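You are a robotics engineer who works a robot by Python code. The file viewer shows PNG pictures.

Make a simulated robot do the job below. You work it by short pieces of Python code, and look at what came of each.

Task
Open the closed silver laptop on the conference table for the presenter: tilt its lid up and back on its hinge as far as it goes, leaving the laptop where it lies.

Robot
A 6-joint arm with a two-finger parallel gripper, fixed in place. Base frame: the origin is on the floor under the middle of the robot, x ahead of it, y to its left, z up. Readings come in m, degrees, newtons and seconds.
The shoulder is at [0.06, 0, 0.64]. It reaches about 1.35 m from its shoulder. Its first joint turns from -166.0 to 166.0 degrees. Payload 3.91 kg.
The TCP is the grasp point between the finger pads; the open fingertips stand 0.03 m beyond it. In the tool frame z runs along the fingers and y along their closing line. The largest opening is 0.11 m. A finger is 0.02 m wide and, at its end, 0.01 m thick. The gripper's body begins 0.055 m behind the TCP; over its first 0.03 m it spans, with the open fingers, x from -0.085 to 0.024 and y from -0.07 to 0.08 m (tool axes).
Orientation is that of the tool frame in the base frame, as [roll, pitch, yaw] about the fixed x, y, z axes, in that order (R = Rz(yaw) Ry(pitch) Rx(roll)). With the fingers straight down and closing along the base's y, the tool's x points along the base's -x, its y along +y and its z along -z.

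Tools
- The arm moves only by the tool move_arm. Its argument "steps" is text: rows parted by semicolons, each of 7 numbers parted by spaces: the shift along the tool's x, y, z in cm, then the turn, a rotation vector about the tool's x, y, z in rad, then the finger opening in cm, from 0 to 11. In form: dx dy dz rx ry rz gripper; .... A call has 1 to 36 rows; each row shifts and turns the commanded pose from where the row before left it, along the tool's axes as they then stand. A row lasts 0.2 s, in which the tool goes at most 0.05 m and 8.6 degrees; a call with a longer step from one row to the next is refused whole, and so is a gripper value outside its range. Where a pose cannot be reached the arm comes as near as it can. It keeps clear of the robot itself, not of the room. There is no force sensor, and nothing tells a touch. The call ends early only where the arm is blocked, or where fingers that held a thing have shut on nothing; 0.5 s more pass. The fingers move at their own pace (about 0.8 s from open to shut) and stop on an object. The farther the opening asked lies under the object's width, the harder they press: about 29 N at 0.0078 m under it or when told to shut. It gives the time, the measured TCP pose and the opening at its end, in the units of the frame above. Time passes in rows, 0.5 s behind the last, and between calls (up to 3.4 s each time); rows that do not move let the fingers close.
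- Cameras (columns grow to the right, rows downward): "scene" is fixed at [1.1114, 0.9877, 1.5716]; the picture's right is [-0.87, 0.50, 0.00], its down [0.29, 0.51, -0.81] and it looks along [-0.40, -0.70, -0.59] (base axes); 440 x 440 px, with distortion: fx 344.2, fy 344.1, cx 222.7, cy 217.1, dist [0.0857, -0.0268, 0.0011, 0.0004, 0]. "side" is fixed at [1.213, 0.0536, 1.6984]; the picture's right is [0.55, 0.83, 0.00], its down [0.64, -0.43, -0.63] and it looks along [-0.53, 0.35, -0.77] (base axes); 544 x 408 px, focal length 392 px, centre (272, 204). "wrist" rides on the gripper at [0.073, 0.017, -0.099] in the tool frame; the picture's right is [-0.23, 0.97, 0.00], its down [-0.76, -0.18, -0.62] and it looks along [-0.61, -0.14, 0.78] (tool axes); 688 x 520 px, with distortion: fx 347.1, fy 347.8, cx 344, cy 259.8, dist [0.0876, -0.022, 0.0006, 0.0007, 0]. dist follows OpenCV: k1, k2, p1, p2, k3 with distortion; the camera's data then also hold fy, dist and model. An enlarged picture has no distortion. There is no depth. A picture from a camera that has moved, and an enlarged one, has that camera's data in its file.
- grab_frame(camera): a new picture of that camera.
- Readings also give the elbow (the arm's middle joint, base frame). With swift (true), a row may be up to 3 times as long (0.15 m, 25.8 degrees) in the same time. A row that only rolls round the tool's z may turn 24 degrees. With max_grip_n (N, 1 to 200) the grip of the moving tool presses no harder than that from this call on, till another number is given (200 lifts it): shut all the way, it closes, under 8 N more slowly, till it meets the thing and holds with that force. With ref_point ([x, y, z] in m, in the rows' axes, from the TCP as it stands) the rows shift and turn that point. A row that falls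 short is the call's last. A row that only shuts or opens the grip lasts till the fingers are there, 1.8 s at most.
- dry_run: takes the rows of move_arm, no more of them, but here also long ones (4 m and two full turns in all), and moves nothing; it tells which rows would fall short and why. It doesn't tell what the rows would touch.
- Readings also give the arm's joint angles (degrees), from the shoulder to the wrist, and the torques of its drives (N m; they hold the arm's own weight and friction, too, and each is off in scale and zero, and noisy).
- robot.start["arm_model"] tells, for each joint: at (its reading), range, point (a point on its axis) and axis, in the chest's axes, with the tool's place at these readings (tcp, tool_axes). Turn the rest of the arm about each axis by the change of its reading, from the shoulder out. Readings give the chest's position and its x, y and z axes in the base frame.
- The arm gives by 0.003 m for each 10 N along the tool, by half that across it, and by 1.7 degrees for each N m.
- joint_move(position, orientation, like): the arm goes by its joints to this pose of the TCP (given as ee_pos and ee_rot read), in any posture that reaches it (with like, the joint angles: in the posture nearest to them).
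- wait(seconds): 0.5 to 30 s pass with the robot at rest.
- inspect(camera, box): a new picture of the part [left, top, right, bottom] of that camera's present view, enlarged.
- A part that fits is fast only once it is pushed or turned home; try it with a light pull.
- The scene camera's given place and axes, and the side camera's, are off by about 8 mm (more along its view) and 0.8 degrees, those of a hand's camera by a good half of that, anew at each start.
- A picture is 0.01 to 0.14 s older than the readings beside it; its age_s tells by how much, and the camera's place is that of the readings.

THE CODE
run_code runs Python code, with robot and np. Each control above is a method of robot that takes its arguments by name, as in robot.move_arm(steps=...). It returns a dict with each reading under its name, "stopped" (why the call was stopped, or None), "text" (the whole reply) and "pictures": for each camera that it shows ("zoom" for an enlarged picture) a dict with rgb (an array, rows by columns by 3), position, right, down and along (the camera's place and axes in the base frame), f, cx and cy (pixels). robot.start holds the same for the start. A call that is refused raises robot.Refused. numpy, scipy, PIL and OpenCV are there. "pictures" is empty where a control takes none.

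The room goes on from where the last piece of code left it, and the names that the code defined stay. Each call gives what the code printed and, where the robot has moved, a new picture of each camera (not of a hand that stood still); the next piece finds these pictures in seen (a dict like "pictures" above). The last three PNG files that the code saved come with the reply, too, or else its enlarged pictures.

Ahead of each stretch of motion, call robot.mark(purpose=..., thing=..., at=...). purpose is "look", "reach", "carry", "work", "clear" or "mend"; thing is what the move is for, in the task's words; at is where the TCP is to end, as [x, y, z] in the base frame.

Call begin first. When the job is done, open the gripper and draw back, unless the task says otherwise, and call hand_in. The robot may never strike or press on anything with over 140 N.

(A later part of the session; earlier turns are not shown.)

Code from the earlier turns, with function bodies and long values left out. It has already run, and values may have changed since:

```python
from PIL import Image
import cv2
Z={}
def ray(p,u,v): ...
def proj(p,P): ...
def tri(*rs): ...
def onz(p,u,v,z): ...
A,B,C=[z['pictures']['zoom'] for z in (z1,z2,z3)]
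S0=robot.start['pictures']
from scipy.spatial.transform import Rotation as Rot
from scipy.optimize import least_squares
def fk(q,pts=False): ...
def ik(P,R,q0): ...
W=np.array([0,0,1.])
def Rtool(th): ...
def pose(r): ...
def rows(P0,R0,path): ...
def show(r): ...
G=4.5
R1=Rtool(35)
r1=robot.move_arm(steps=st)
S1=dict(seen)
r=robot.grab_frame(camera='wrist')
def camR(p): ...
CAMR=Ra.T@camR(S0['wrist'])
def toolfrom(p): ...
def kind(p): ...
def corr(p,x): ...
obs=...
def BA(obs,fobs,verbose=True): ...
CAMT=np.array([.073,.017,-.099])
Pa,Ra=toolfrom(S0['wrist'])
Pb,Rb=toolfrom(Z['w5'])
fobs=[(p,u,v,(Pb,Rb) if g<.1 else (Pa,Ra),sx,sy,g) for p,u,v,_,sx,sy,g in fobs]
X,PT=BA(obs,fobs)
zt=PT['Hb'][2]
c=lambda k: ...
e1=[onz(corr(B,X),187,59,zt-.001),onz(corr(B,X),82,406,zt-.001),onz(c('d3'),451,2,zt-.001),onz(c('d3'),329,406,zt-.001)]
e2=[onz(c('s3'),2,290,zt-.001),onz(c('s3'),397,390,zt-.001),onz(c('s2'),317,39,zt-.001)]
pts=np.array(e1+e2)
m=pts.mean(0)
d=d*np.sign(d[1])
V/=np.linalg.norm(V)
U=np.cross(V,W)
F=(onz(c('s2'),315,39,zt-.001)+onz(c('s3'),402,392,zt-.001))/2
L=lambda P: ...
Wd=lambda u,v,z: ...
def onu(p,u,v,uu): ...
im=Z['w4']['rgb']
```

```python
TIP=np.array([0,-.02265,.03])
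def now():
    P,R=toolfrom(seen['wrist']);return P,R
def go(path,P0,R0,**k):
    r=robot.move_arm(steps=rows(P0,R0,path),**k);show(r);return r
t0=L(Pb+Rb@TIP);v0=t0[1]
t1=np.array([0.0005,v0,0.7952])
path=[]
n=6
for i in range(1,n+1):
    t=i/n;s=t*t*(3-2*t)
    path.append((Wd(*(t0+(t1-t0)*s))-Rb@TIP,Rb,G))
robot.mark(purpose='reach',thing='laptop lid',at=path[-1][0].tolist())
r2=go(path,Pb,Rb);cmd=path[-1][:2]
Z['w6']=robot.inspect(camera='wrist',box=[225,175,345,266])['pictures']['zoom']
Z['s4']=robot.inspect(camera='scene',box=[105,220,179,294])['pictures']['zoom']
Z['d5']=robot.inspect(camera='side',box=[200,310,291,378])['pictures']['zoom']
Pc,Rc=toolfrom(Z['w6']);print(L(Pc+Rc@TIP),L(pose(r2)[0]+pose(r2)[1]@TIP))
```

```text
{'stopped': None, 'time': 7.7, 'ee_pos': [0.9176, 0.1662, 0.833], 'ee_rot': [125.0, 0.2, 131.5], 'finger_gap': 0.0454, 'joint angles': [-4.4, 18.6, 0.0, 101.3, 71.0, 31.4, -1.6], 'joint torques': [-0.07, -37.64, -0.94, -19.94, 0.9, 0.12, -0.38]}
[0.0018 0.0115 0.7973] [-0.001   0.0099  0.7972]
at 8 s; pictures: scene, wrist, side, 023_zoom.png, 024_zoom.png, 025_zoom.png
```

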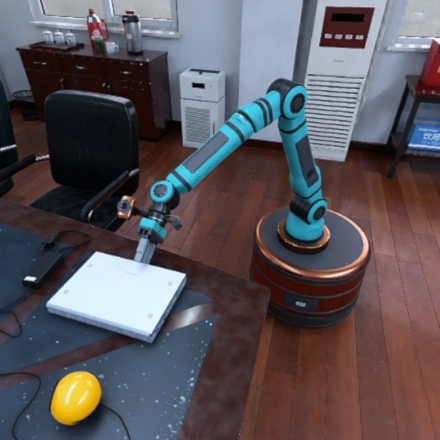

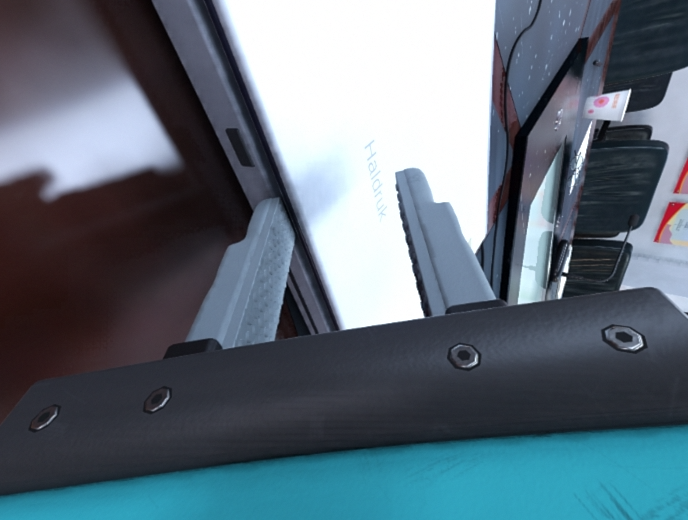

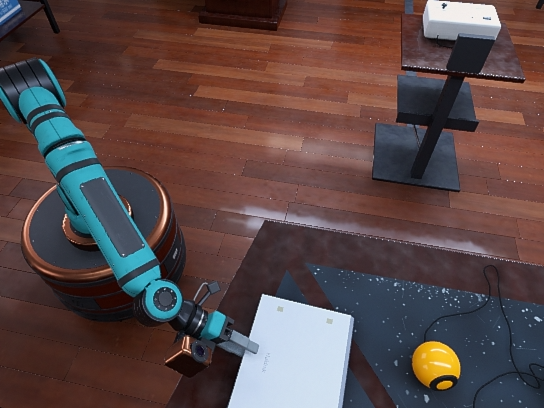

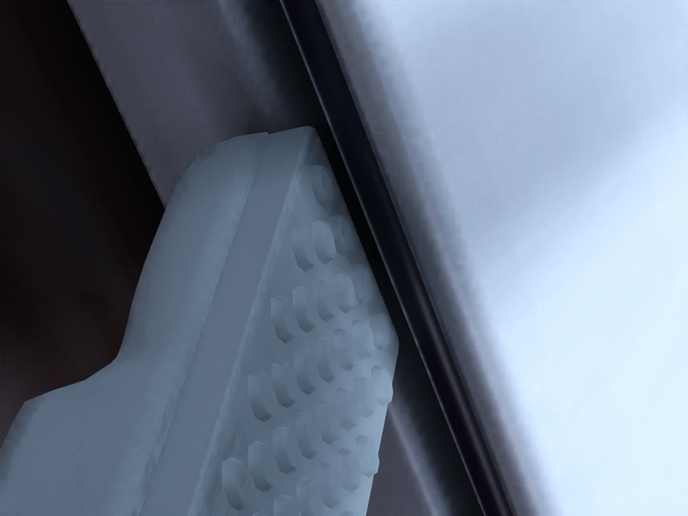

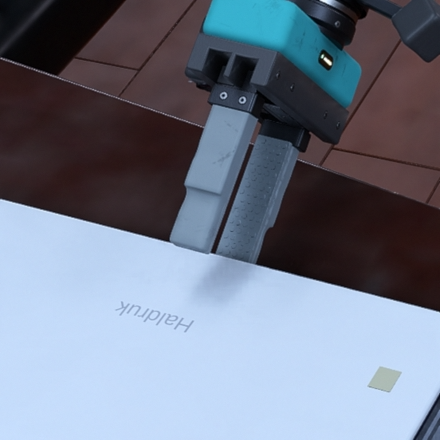

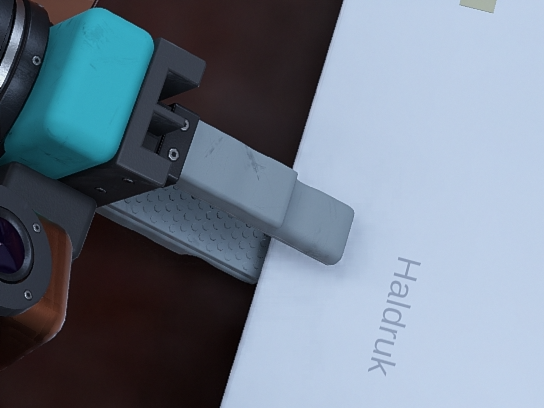

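```python
a1=tri(ray(c('d3'),122.5,111.5),ray(c('s3'),204,63.5));a2=tri(ray(c('d3'),111,141),ray(c('s3'),186,59))
b1=tri(ray(c('d5'),184,126),ray(c('s4'),241.5,101));b2=tri(ray(c('d5'),173,154.5),ray(c('s4'),223,96))
print(a1,a2,b1,b2)
print('tip by screws',t0+L(b1[0])-L(a1[0]),t0+L(b2[0])-L(a2[0]))
print('corner side',L(onz(c('d5'),256,282,.7955)))
print('H',L(onz(c('d5'),399,258,zt)),L(PT['Hb']))
# wrist view with the hand at its commanded pose
p=c('w6');dR=cmd[1]@Rc.T
p['position']=cmd[0]+dR@(p['position']-Pc)
for k in('right','down','along'):p[k]=dR@p[k]
for uv in ((313,127),(398,342),(328,125),(412,340),(350,125),(128,125)):print(uv,onu(p,*uv,0))
```

```text
(array([0.8634, 0.1264, 0.9259]), [0.0002, 0.0002]) (array([0.8705, 0.1183, 0.926 ]), [0.0001, 0.0001]) (array([0.9014, 0.1612, 0.8923]), [0.0, 0.0]) (array([0.9083, 0.153 , 0.8925]), [0.0001, 0.0001])
tip by screws [0.001  0.012  0.7967] [0.0008 0.012  0.7968]
corner side [-0.002   0.0015  0.7955]
H [0.0488 0.0202 0.8065] [0.049  0.0205 0.8065]
(313, 127) [-0.      0.021   0.7947]
(398, 342) [0.     0.0017 0.7944]
(328, 125) [0.     0.0214 0.7964]
(412, 340) [0.     0.0023 0.7961]
(350, 125) [0.     0.0217 0.7987]
(128, 125) [0.     0.0183 0.7723]
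at 8 s; pictures: none, as the robot has not moved
```

```python
path=[(Wd(t1[0]+du,v0,t1[2]+dz)-Rb@TIP,Rb,G) for du,dz in ((.0015,-.0005),(.003,-.0005),(.004,.0005),(.0048,.0025),(.0056,.005),(.0066,.008),(.008,.012))]
robot.mark(purpose='work',thing='laptop lid',at=path[-1][0].tolist())
r3=go(path,*cmd);cmd=path[-1][:2]
Z['w7']=robot.inspect(camera='wrist',box=[185,140,385,291])['pictures']['zoom']
Z['s5']=robot.inspect(camera='scene',box=[35,225,205,370])['pictures']['zoom']
Z['d6']=robot.inspect(camera='side',box=[205,275,375,408])['pictures']['zoom']
```

```text
{'stopped': None, 'time': 9.6, 'ee_pos': [0.9227, 0.172, 0.8421], 'ee_rot': [125.6, 0.1, 131.6], 'finger_gap': 0.0464, 'joint angles': [-4.7, 18.6, 0.0, 100.0, 67.9, 31.7, 1.9], 'joint torques': [-1.84, -40.63, -0.37, -24.43, 2.21, -0.5, -0.3]}
at 10 s; pictures: scene, wrist, side, 028_zoom.png, 029_zoom.png, 030_zoom.png
```

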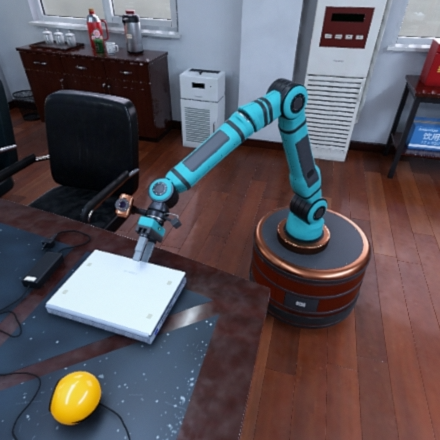

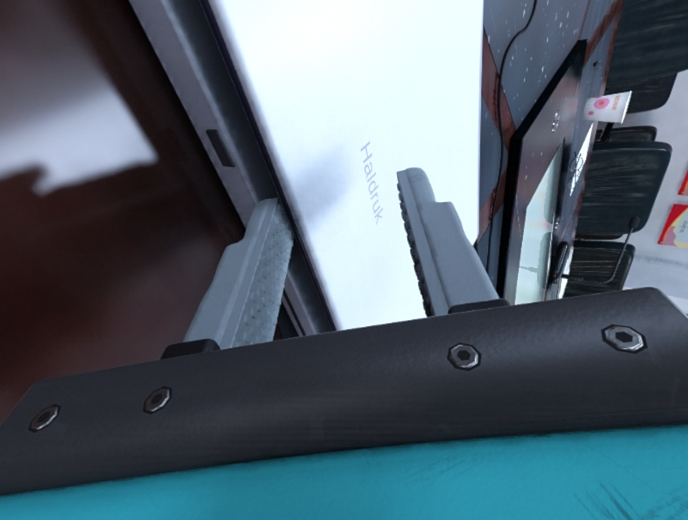

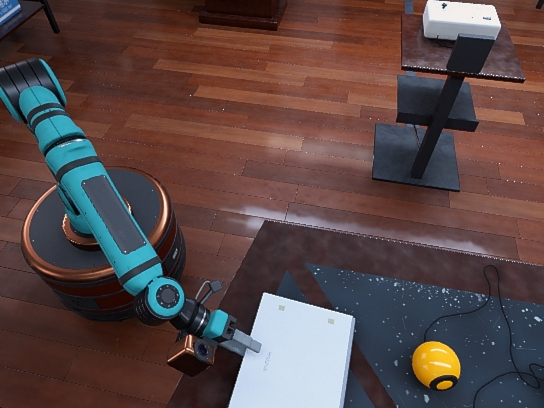

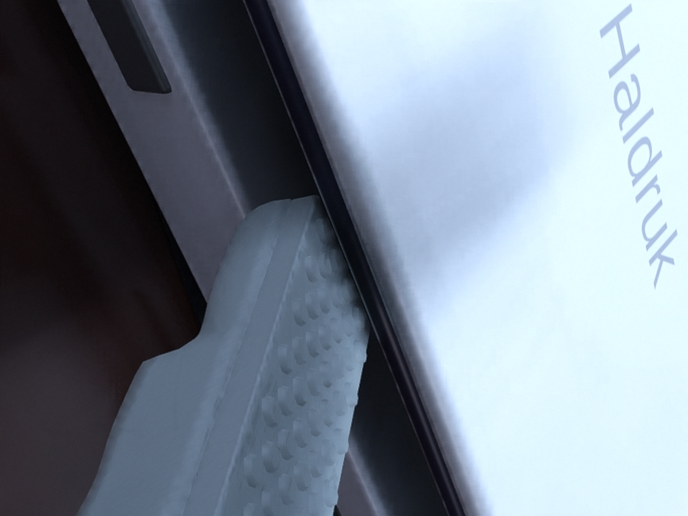

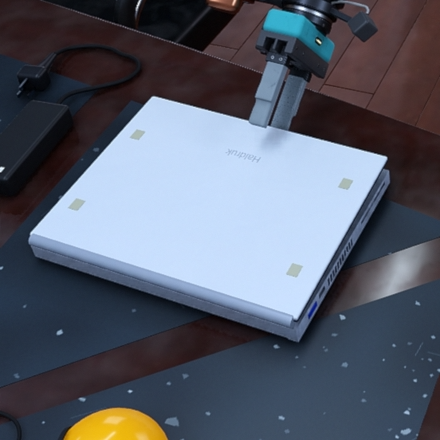

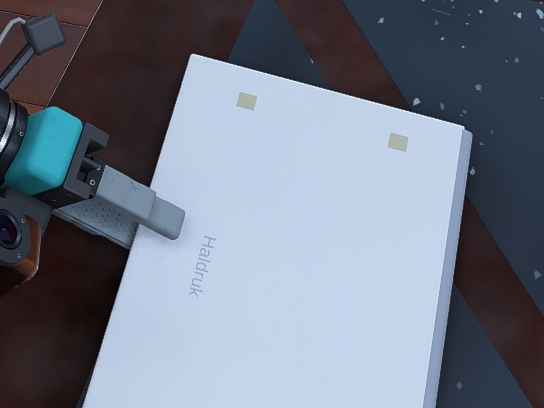

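```python
hu,hz=.2245,.799
def arc(ph,r,v=None):
    ph=np.radians(ph);return Wd(hu-r*np.cos(ph),v0 if v is None else v,hz+r*np.sin(ph))
tips=[arc(ph,r) for ph,r in ((3.4,.2161),(5,.216),(7,.2158),(9,.2157),(11,.2155),(12,.2155))]
e=tips[-1]
tips+=[e+Rb@np.array([0,dy,dz]) for dy,dz in ((-.002,.001),(-.0035,.005),(-.004,.010),(-.004,.014))]
path=[(t-Rb@TIP,Rb,G) for t in tips]
robot.mark(purpose='work',thing='laptop lid',at=path[-1][0].tolist())
r4=go(path,*cmd);cmd=path[-1][:2];print(L(tips[-1]))
Z['w8']=robot.inspect(camera='wrist',box=[185,140,385,291])['pictures']['zoom']
Z['s6']=robot.inspect(camera='scene',box=[35,215,205,360])['pictures']['zoom']
Z['d7']=robot.inspect(camera='side',box=[205,275,375,408])['pictures']['zoom']
```

```text
{'stopped': None, 'time': 12.0, 'ee_pos': [0.9347, 0.1824, 0.8693], 'ee_rot': [125.2, 0.1, 131.5], 'finger_gap': 0.045, 'joint angles': [-5.5, 18.7, 0.0, 96.9, 64.6, 32.1, 6.5], 'joint torques': [0.71, -38.77, -0.71, -20.31, 0.78, -0.03, -0.32]}
[0.0229 0.0113 0.8325]
at 12 s; pictures: scene, wrist, side, 033_zoom.png, 034_zoom.png, 035_zoom.png
```

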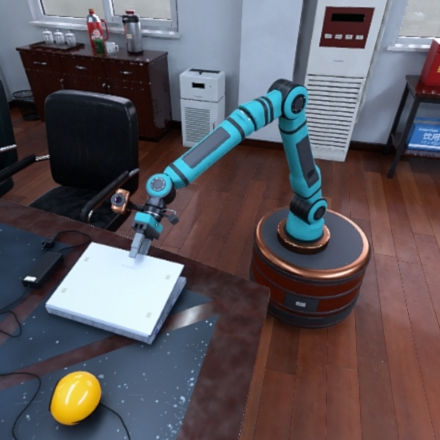

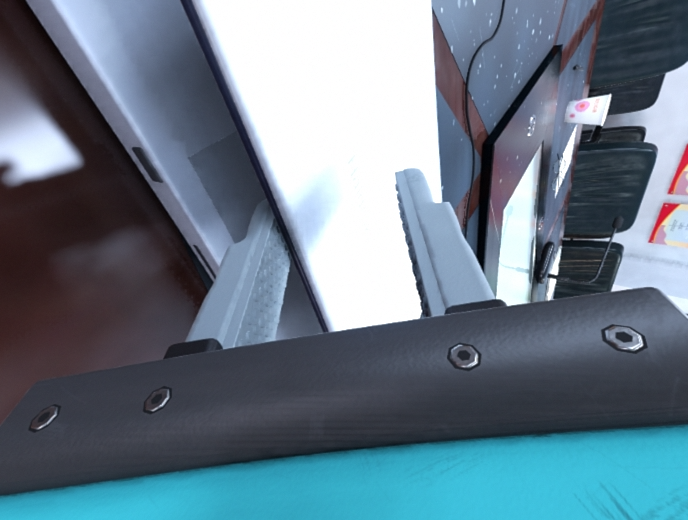

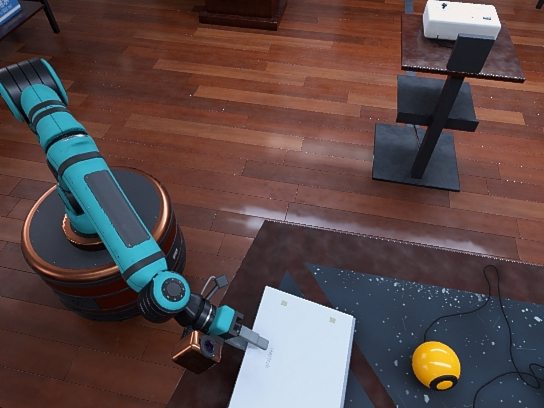

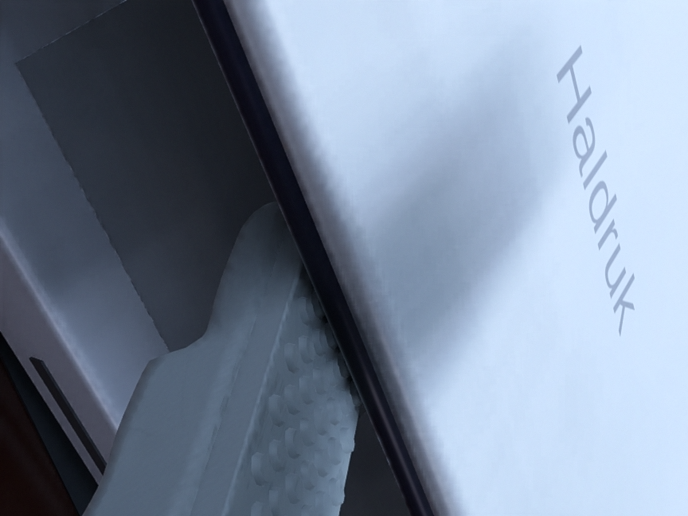

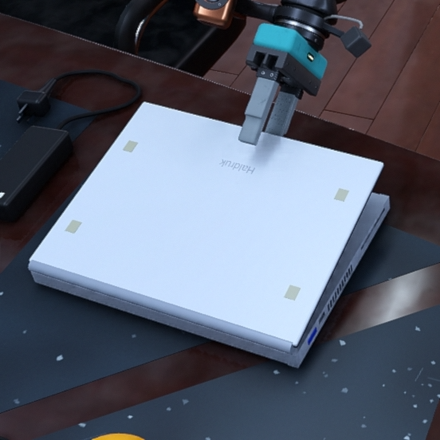

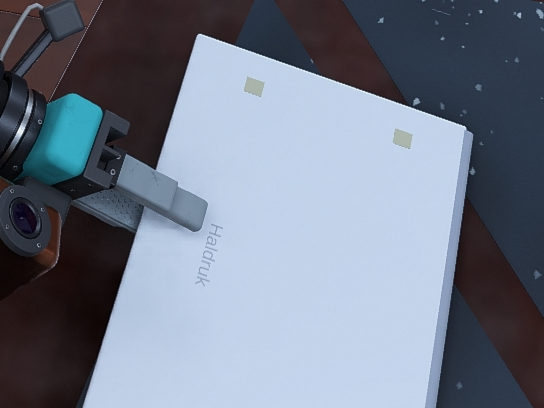

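```python
s1=L(tri(ray(c('s6'),341.5,195),ray(c('d7'),254.5,87))[0]);s2=L(tri(ray(c('s6'),291.5,292.5),ray(c('d7'),402.5,138.5))[0])
print(L(PT['st1']),L(PT['st2']),s1,s2,np.degrees(np.arctan2(s1[2]-s2[2],s2[0]-s1[0])))
print('base back corner',L(onz(corr(A,X),302,339,.7735)),L(onz(c('s6'),298.5,367,.7735)))
for th in (35,30,25,20):
    q=np.array(r4['joint angles'])
    for ph in (30,60,90,105,120,135,150):
        R=Rot.from_rotvec(V*np.radians(th-35)).as_matrix()@Rb
        q,cc=ik(arc(ph,.2044)-R@TIP,R,q);print(th,ph,q.round(1),round(cc,7))
```

```text
[0.0531 0.1294 0.8069] [0.173  0.1291 0.8075] [0.0618 0.1295 0.8427] [0.1788 0.1285 0.8182] 11.807637433196783
base back corner [0.2238 0.1582 0.7735] [0.2274 0.1563 0.7735]
35 30 [-6.5 19.   0.  89.6 55.  34.9 18.7] 0.0
35 60 [-9.5 24.1  0.  74.2 42.8 39.5 34.8] 0.0
35 90 [-12.9  34.4   0.   54.7  33.7  44.6  47.2] 0.0
35 105 [-14.5  41.2   0.   43.6  30.2  47.4  52.2] 0.0
35 120 [-15.7  49.2   0.   31.2  27.2  50.7  56.5] 0.0
35 135 [-16.8  61.9   0.    9.4  23.6  58.4  62.4] 0.0
35 150 [-17.5  64.6   0.    9.3  23.6  54.9  61.9] 4.84e-05
30 30 [-6.  18.4  0.  92.2 66.5 33.2  7.9] 0.0
30 60 [-9.  23.1  0.  77.4 52.3 35.8 26. ] 0.0
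30 90 [-12.5  32.9   0.   59.1  41.4  39.1  40.2] 0.0
30 105 [-14.1  39.1   0.   49.1  37.2  41.   45.7] 0.0
30 120 [-15.4  45.9   0.   39.   33.8  42.9  50.2] 0.0
30 135 [-16.5  53.1   0.   28.9  31.1  44.8  53.7] 0.0
30 150 [-17.2  59.8   0.   20.1  29.4  46.2  56.1] 0.0
25 30 [-5.5 18.1  0.  94.6 78.7 32.9 -3.6] 0.0
25 60 [-8.6 22.3  0.  80.3 63.5 33.3 15.6] 0.0
25 90 [-12.2  31.6   0.   62.9  51.   34.7  31.3] 0.0
25 105 [-13.8  37.5   0.   53.8  46.1  35.6  37.4] 0.0
25 120 [-15.1  43.7   0.   44.8  42.2  36.6  42.2] 0.0
25 135 [-16.2  49.9   0.   36.8  39.5  37.3  45.5] 0.0
25 150 [-17.   55.2   0.   31.1  38.3  37.2  46.9] 0.0
20 30 [ -5.   17.9   0.   96.8  90.7  33.9 -14.9] 0.0
20 60 [-8.2 21.8  0.  83.  76.  32.   3.9] 0.0
20 90 [-11.9  30.7   0.   66.4  62.8  31.4  20.2] 0.0
20 105 [-13.5  36.3   0.   57.8  57.3  31.5  26.7] 0.0
20 120 [-14.9  42.2   0.   49.6  53.1  31.7  31.8] 0.0
20 135 [-16.   47.9   0.   42.5  50.3  31.7  35.1] 0.0
20 150 [-16.7  52.8   0.   37.7  49.6  31.   35.9] 0.0
at 12 s; pictures: none, as the robot has not moved
```

```python
def Rth(th): return Rot.from_rotvec(V*np.radians(th-35)).as_matrix()@Rb
n=24;path=[]
for i in range(1,n+1):
    t=i/n;s=t*t*(3-2*t)
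    ph=9.4+(100-9.4)*s
    k=np.clip((ph-40)/60,0,1);R=Rth(35-7*k)
    path.append((arc(ph,.2044+.001*k)-R@TIP,R,G))
robot.mark(purpose='work',thing='laptop lid',at=path[-1][0].tolist())
r5=go(path,*cmd);cmd=path[-1][:2]
Z['w9']=robot.inspect(camera='wrist',box=[185,110,445,306])['pictures']['zoom']
Z['s7']=robot.inspect(camera='scene',box=[0,170,205,375])['pictures']['zoom']
Z['d8']=robot.inspect(camera='side',box=[205,228,445,408])['pictures']['zoom']
```

```text
{'stopped': None, 'time': 17.1, 'ee_pos': [1.1082, 0.3382, 1.036], 'ee_rot': [118.3, -0.2, 131.3], 'finger_gap': 0.0451, 'joint angles': [-13.5, 35.8, 0.0, 54.3, 41.2, 38.5, 41.7], 'joint torques': [-0.89, -51.34, -0.36, -22.22, 1.05, -1.4, -0.28]}
at 17 s; pictures: scene, wrist, side, 038_zoom.png, 039_zoom.png, 040_zoom.png
```

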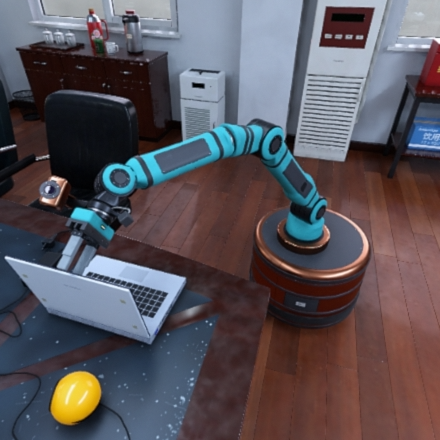

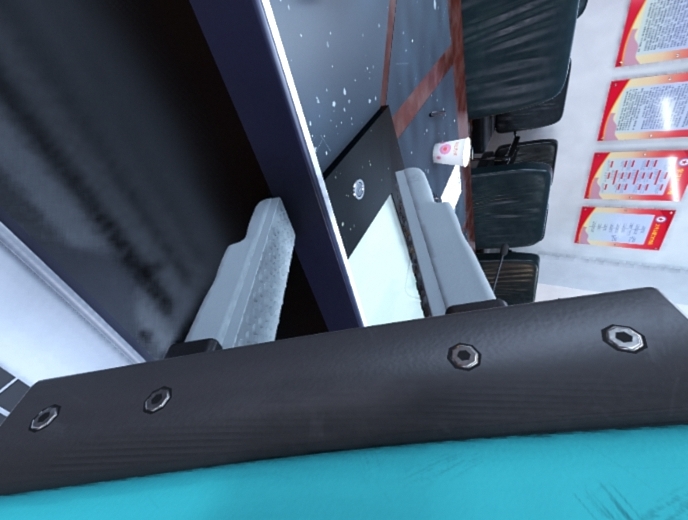

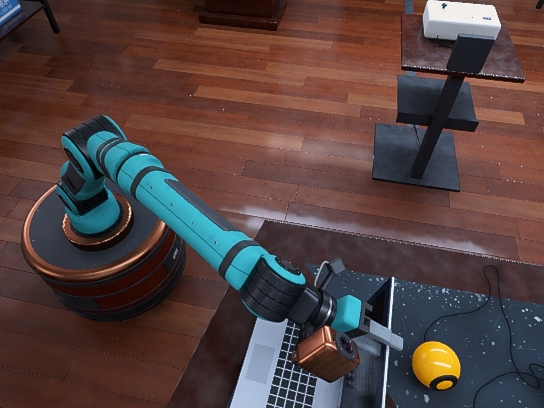

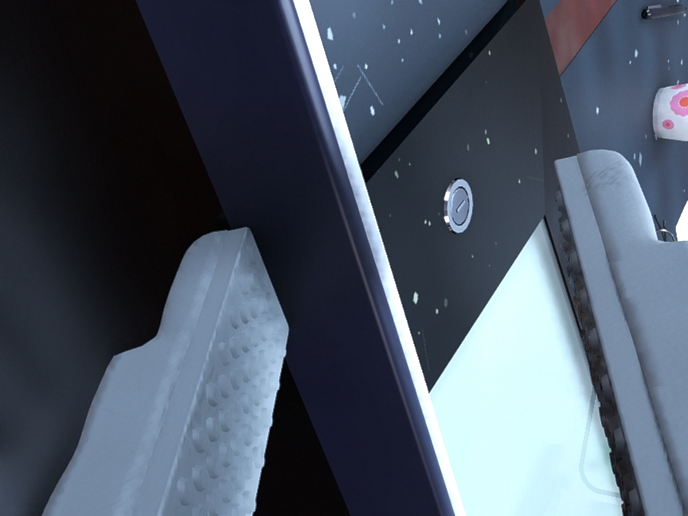

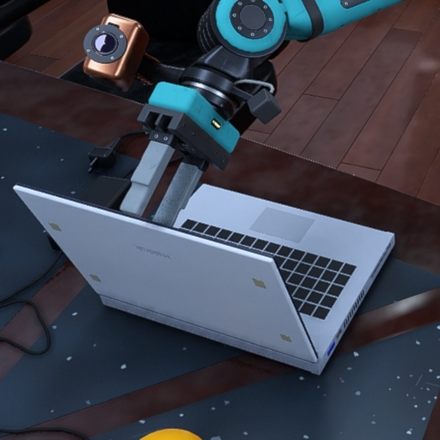

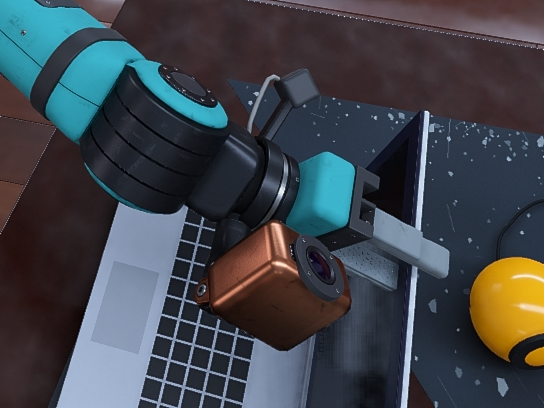

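```python
BOX=[128,268,202,350]
def basepic(): return robot.inspect(camera='scene',box=BOX)['pictures']['zoom']
ref=basepic()
uv=proj(corr(ref,X),Wd(.004,.157,.792)).round().astype(int);print(uv)
def shift(p):
    a=cv2.cvtColor(ref['rgb'],cv2.COLOR_RGB2GRAY);b=cv2.cvtColor(p['rgb'],cv2.COLOR_RGB2GRAY)
    x0,y0=uv[0]-50,max(uv[1]-12,0);T=a[y0:y0+75,x0:x0+62]
    m=cv2.matchTemplate(b,T,cv2.TM_CCOEFF_NORMED);_,mx,_,loc=cv2.minMaxLoc(m)
    return np.array([loc[0]-x0,loc[1]-y0]),mx
print(shift(basepic()))
R28=Rth(28);phi=100.
rad=lambda ph:.2054+.004*np.clip((ph-100)/25,0,1)
def push(to,n=3):
    global cmd,phi
    path=[(arc(p,rad(p))-R28@TIP,R28,G) for p in np.linspace(phi,to,n+1)[1:]]
    robot.mark(purpose='work',thing='laptop lid',at=path[-1][0].tolist())
    r=go(path,*cmd);cmd=path[-1][:2];phi=to;return r
for to in (107,113,119,125,131,137):
    r6=push(to);p=basepic();s,mx=shift(p);print(to,s,round(mx,3))
    if r6['stopped'] or np.abs(s).max()>=2 or mx<.85: break
Image.fromarray(np.hstack([ref['rgb'],p['rgb']])).save('cmp.png')
```

```text
[330  56]
(array([0, 0]), 0.999861478805542)
{'stopped': None, 'time': 18.2, 'ee_pos': [1.1265, 0.3566, 1.0309], 'ee_rot': [118.2, -0.2, 131.2], 'finger_gap': 0.045, 'joint angles': [-14.3, 38.7, 0.0, 49.9, 39.3, 39.1, 44.2], 'joint torques': [-1.37, -52.96, -0.62, -21.66, 0.79, -1.01, -0.29]}
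107 [0 0] 1.0
{'stopped': None, 'time': 19.3, 'ee_pos': [1.1425, 0.3701, 1.0235], 'ee_rot': [118.2, -0.3, 131.3], 'finger_gap': 0.045, 'joint angles': [-14.8, 41.5, 0.0, 45.5, 37.8, 40.0, 46.2], 'joint torques': [0.93, -54.56, -0.87, -21.37, 0.54, -1.46, -0.36]}
113 [0 0] 1.0
{'stopped': None, 'time': 20.4, 'ee_pos': [1.1557, 0.3816, 1.0172], 'ee_rot': [118.3, -0.2, 131.2], 'finger_gap': 0.045, 'joint angles': [-15.4, 44.2, 0.0, 41.4, 36.0, 40.8, 48.3], 'joint torques': [-1.0, -56.37, -0.71, -21.34, 0.96, -1.39, -0.41]}
119 [0 0] 1.0
{'stopped': None, 'time': 21.4, 'ee_pos': [1.1687, 0.3944, 1.0045], 'ee_rot': [118.3, -0.2, 131.2], 'finger_gap': 0.0451, 'joint angles': [-15.8, 47.0, 0.0, 37.4, 34.7, 41.5, 49.9], 'joint torques': [-1.26, -55.6, -0.48, -19.91, 0.7, -1.27, -0.32]}
125 [ 0 -2] 0.995
at 21 s; pictures: scene, wrist, side, cmp.png
```

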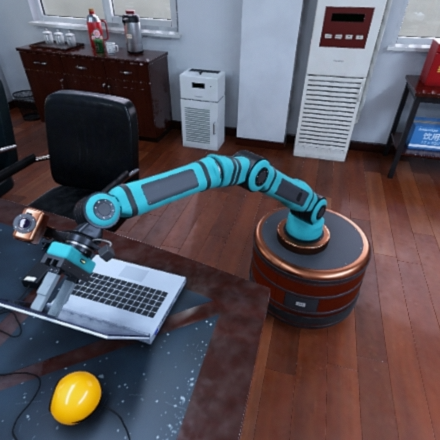

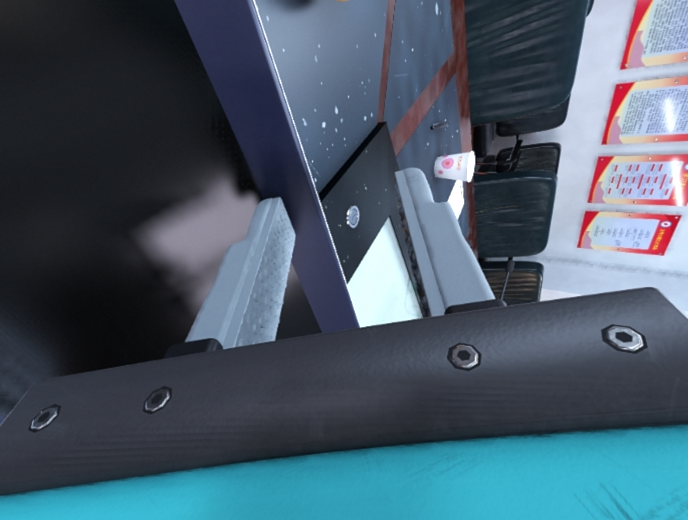

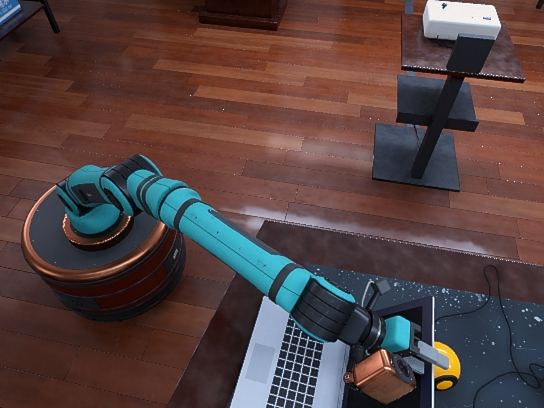

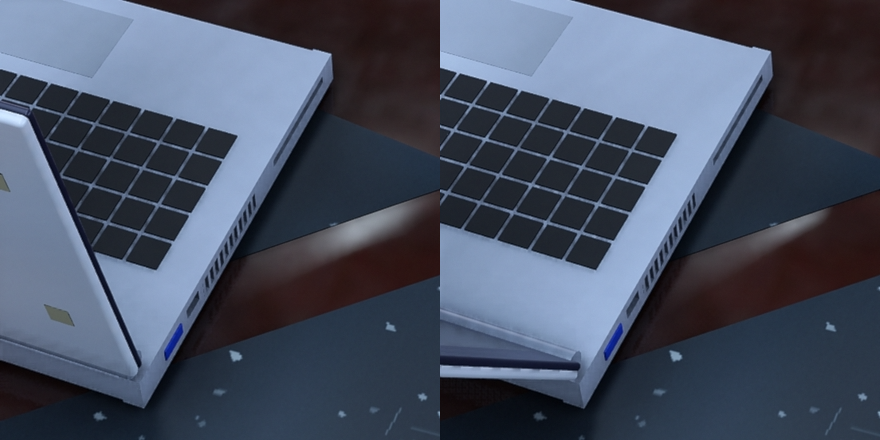

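```python
pA=p
def sub(p):
    a=cv2.cvtColor(ref['rgb'],cv2.COLOR_RGB2GRAY);b=cv2.cvtColor(p['rgb'],cv2.COLOR_RGB2GRAY);out=[]
    for x0,y0,w,h in ((285,44,55,60),(160,290,45,70)):
        T=cv2.resize(a[y0:y0+h,x0:x0+w],None,fx=4,fy=4,interpolation=cv2.INTER_CUBIC)
        m=cv2.matchTemplate(cv2.resize(b,None,fx=4,fy=4,interpolation=cv2.INTER_CUBIC),T,cv2.TM_CCOEFF_NORMED);_,mx,_,loc=cv2.minMaxLoc(m)
        out.append((loc[0]/4-x0,loc[1]/4-y0,round(mx,3)))
    return out
r7=push(126.5,2);pB=basepic()
print(sub(pA),sub(pB))
print('px per degree of tipping',proj(corr(ref,X),Wd(.004+.02*.01745,.157,.792+.21*.01745))-proj(corr(ref,X),Wd(.004,.157,.792)))
Image.fromarray(np.hstack([pA['rgb'],pB['rgb']])).save('cmp.png')
```

```text
{'stopped': None, 'time': 22.2, 'ee_pos': [1.1731, 0.3982, 1.0019], 'ee_rot': [118.3, 0.0, 131.1], 'finger_gap': 0.0451, 'joint angles': [-15.9, 47.8, 0.0, 36.3, 34.4, 41.9, 50.4], 'joint torques': [-0.6, -56.59, -1.06, -20.6, 0.6, -1.5, -0.32]}
[(-0.25, -2.5, 0.998), (-0.25, 0.0, 0.996)] [(-0.75, -7.0, 0.997), (-0.75, 0.0, 0.995)]
px per degree of tipping [-0.5738 -4.1463]
at 22 s; pictures: scene, wrist, side, cmp.png
```

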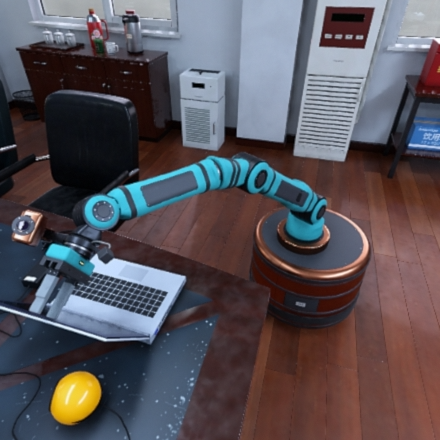

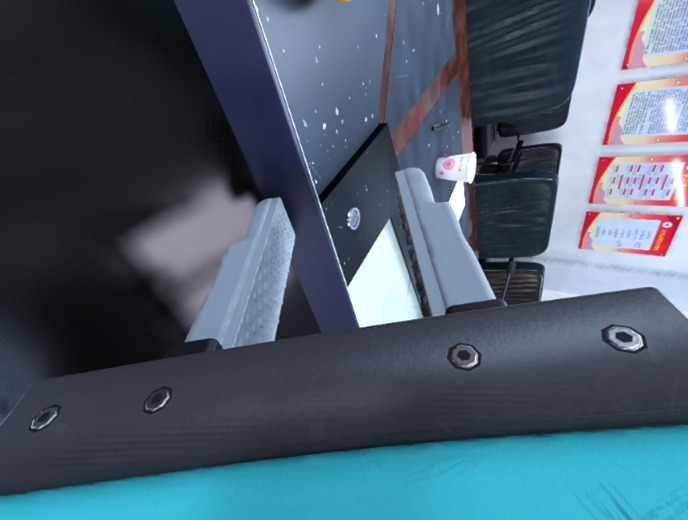

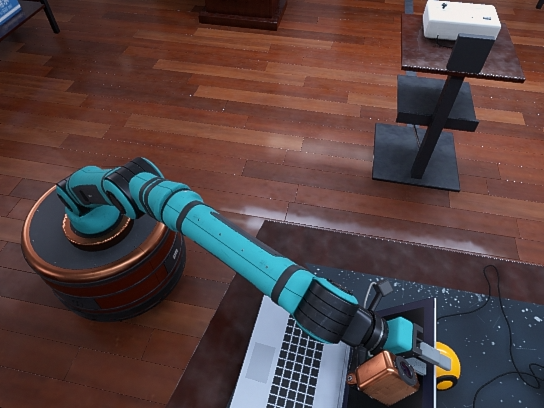

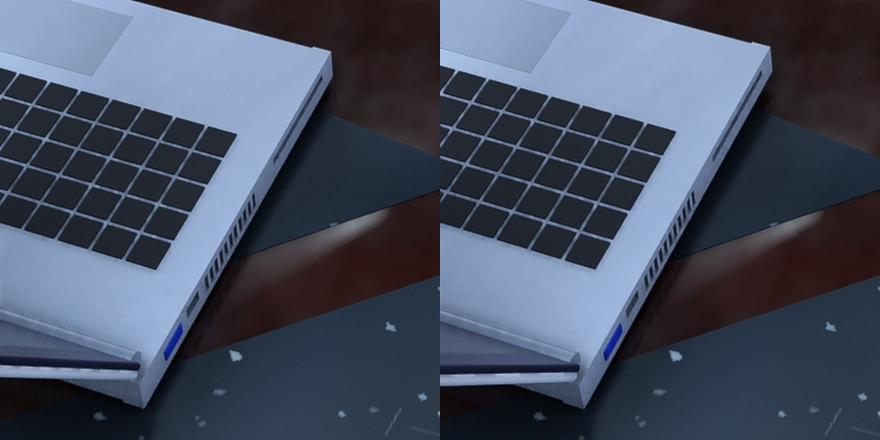

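```python
path=[(arc(p_,rad(126.5))-R28@TIP,R28,G) for p_ in (125.8,125,124.2,123.2)]
Ps=path[-1][0];D=-0.15*R28[:,2]+0.04*W
for s in (.05,.14,.28,.45,.63,.79,.91,.98,1):
    path.append((Ps+D*s,R28,G+(11-G)*np.clip((s-.14)/.77,0,1)))
robot.mark(purpose='clear',thing='laptop lid',at=path[-1][0].tolist())
r8=go(path,*cmd);cmd=path[-1][:2]
pC=basepic();print(sub(pC))
Z['s9']=robot.inspect(camera='scene',box=[0,215,215,430])['pictures']['zoom']
Z['d9']=robot.inspect(camera='side',box=[225,228,465,408])['pictures']['zoom']
```

```text
{'stopped': None, 'time': 26.0, 'ee_pos': [1.0677, 0.3058, 1.1197], 'ee_rot': [118.1, -0.1, 131.3], 'finger_gap': 0.1102, 'joint angles': [-12.0, 30.9, 0.0, 53.7, 38.8, 43.6, 45.1], 'joint torques': [0.76, -48.15, -1.08, -21.05, 0.79, -0.95, -0.39]}
[(0.0, 0.0, 0.999), (0.0, 0.0, 0.996)]
at 26 s; pictures: scene, wrist, side, 057_zoom.png, 058_zoom.png, 059_zoom.png
```

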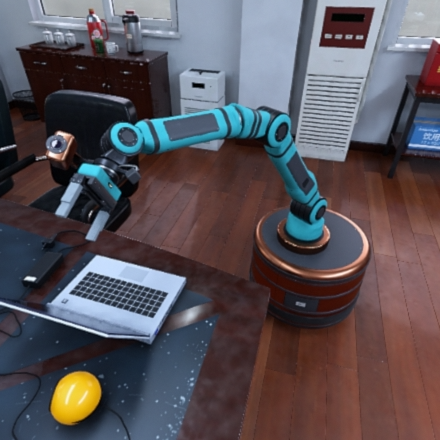

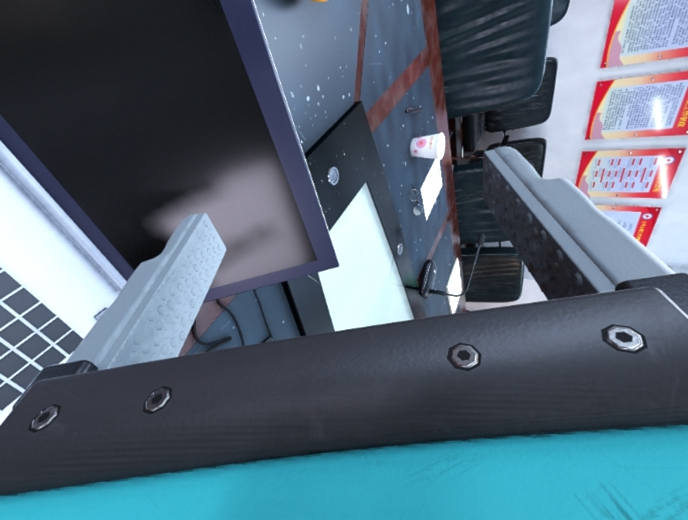

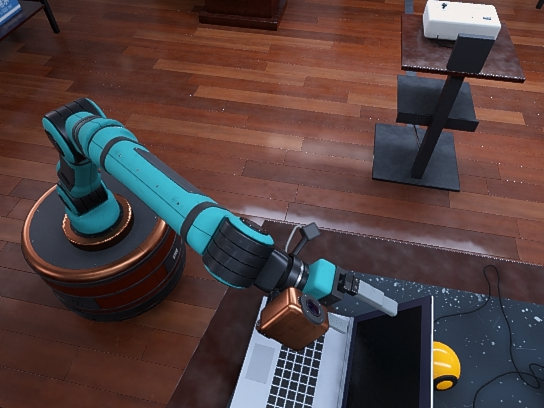

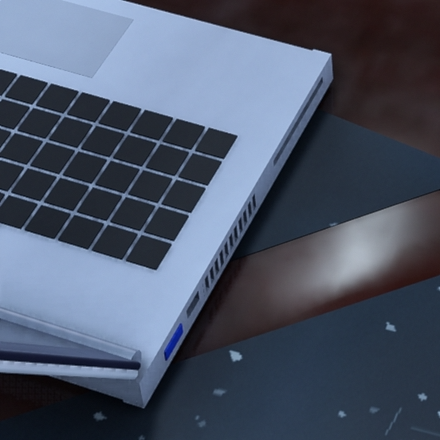

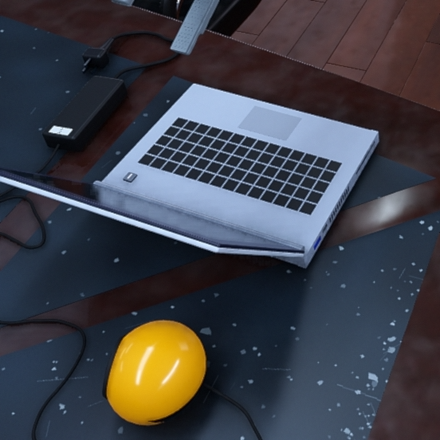

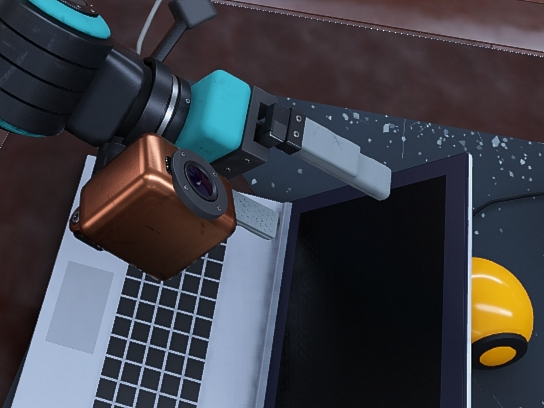

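```python
top=L(tri(ray(c('s9'),219,248),ray(c('d9'),468,154))[0])
print(top,np.degrees(np.arctan2(top[2]-hz,hu-top[0])))
print('base back corner, start and now',L(onz(corr(A,X),302,339,.7735)),L(onz(corr(pC,X),143,408,.7735)))
```

```text
[0.3525 0.1555 0.98  ] 125.27244331538328
base back corner, start and now [0.2238 0.1582 0.7735] [0.2288 0.1557 0.7735]
at 26 s; pictures: none, as the robot has not moved
```

Request:
hand_in()

```text
Handed in.
```

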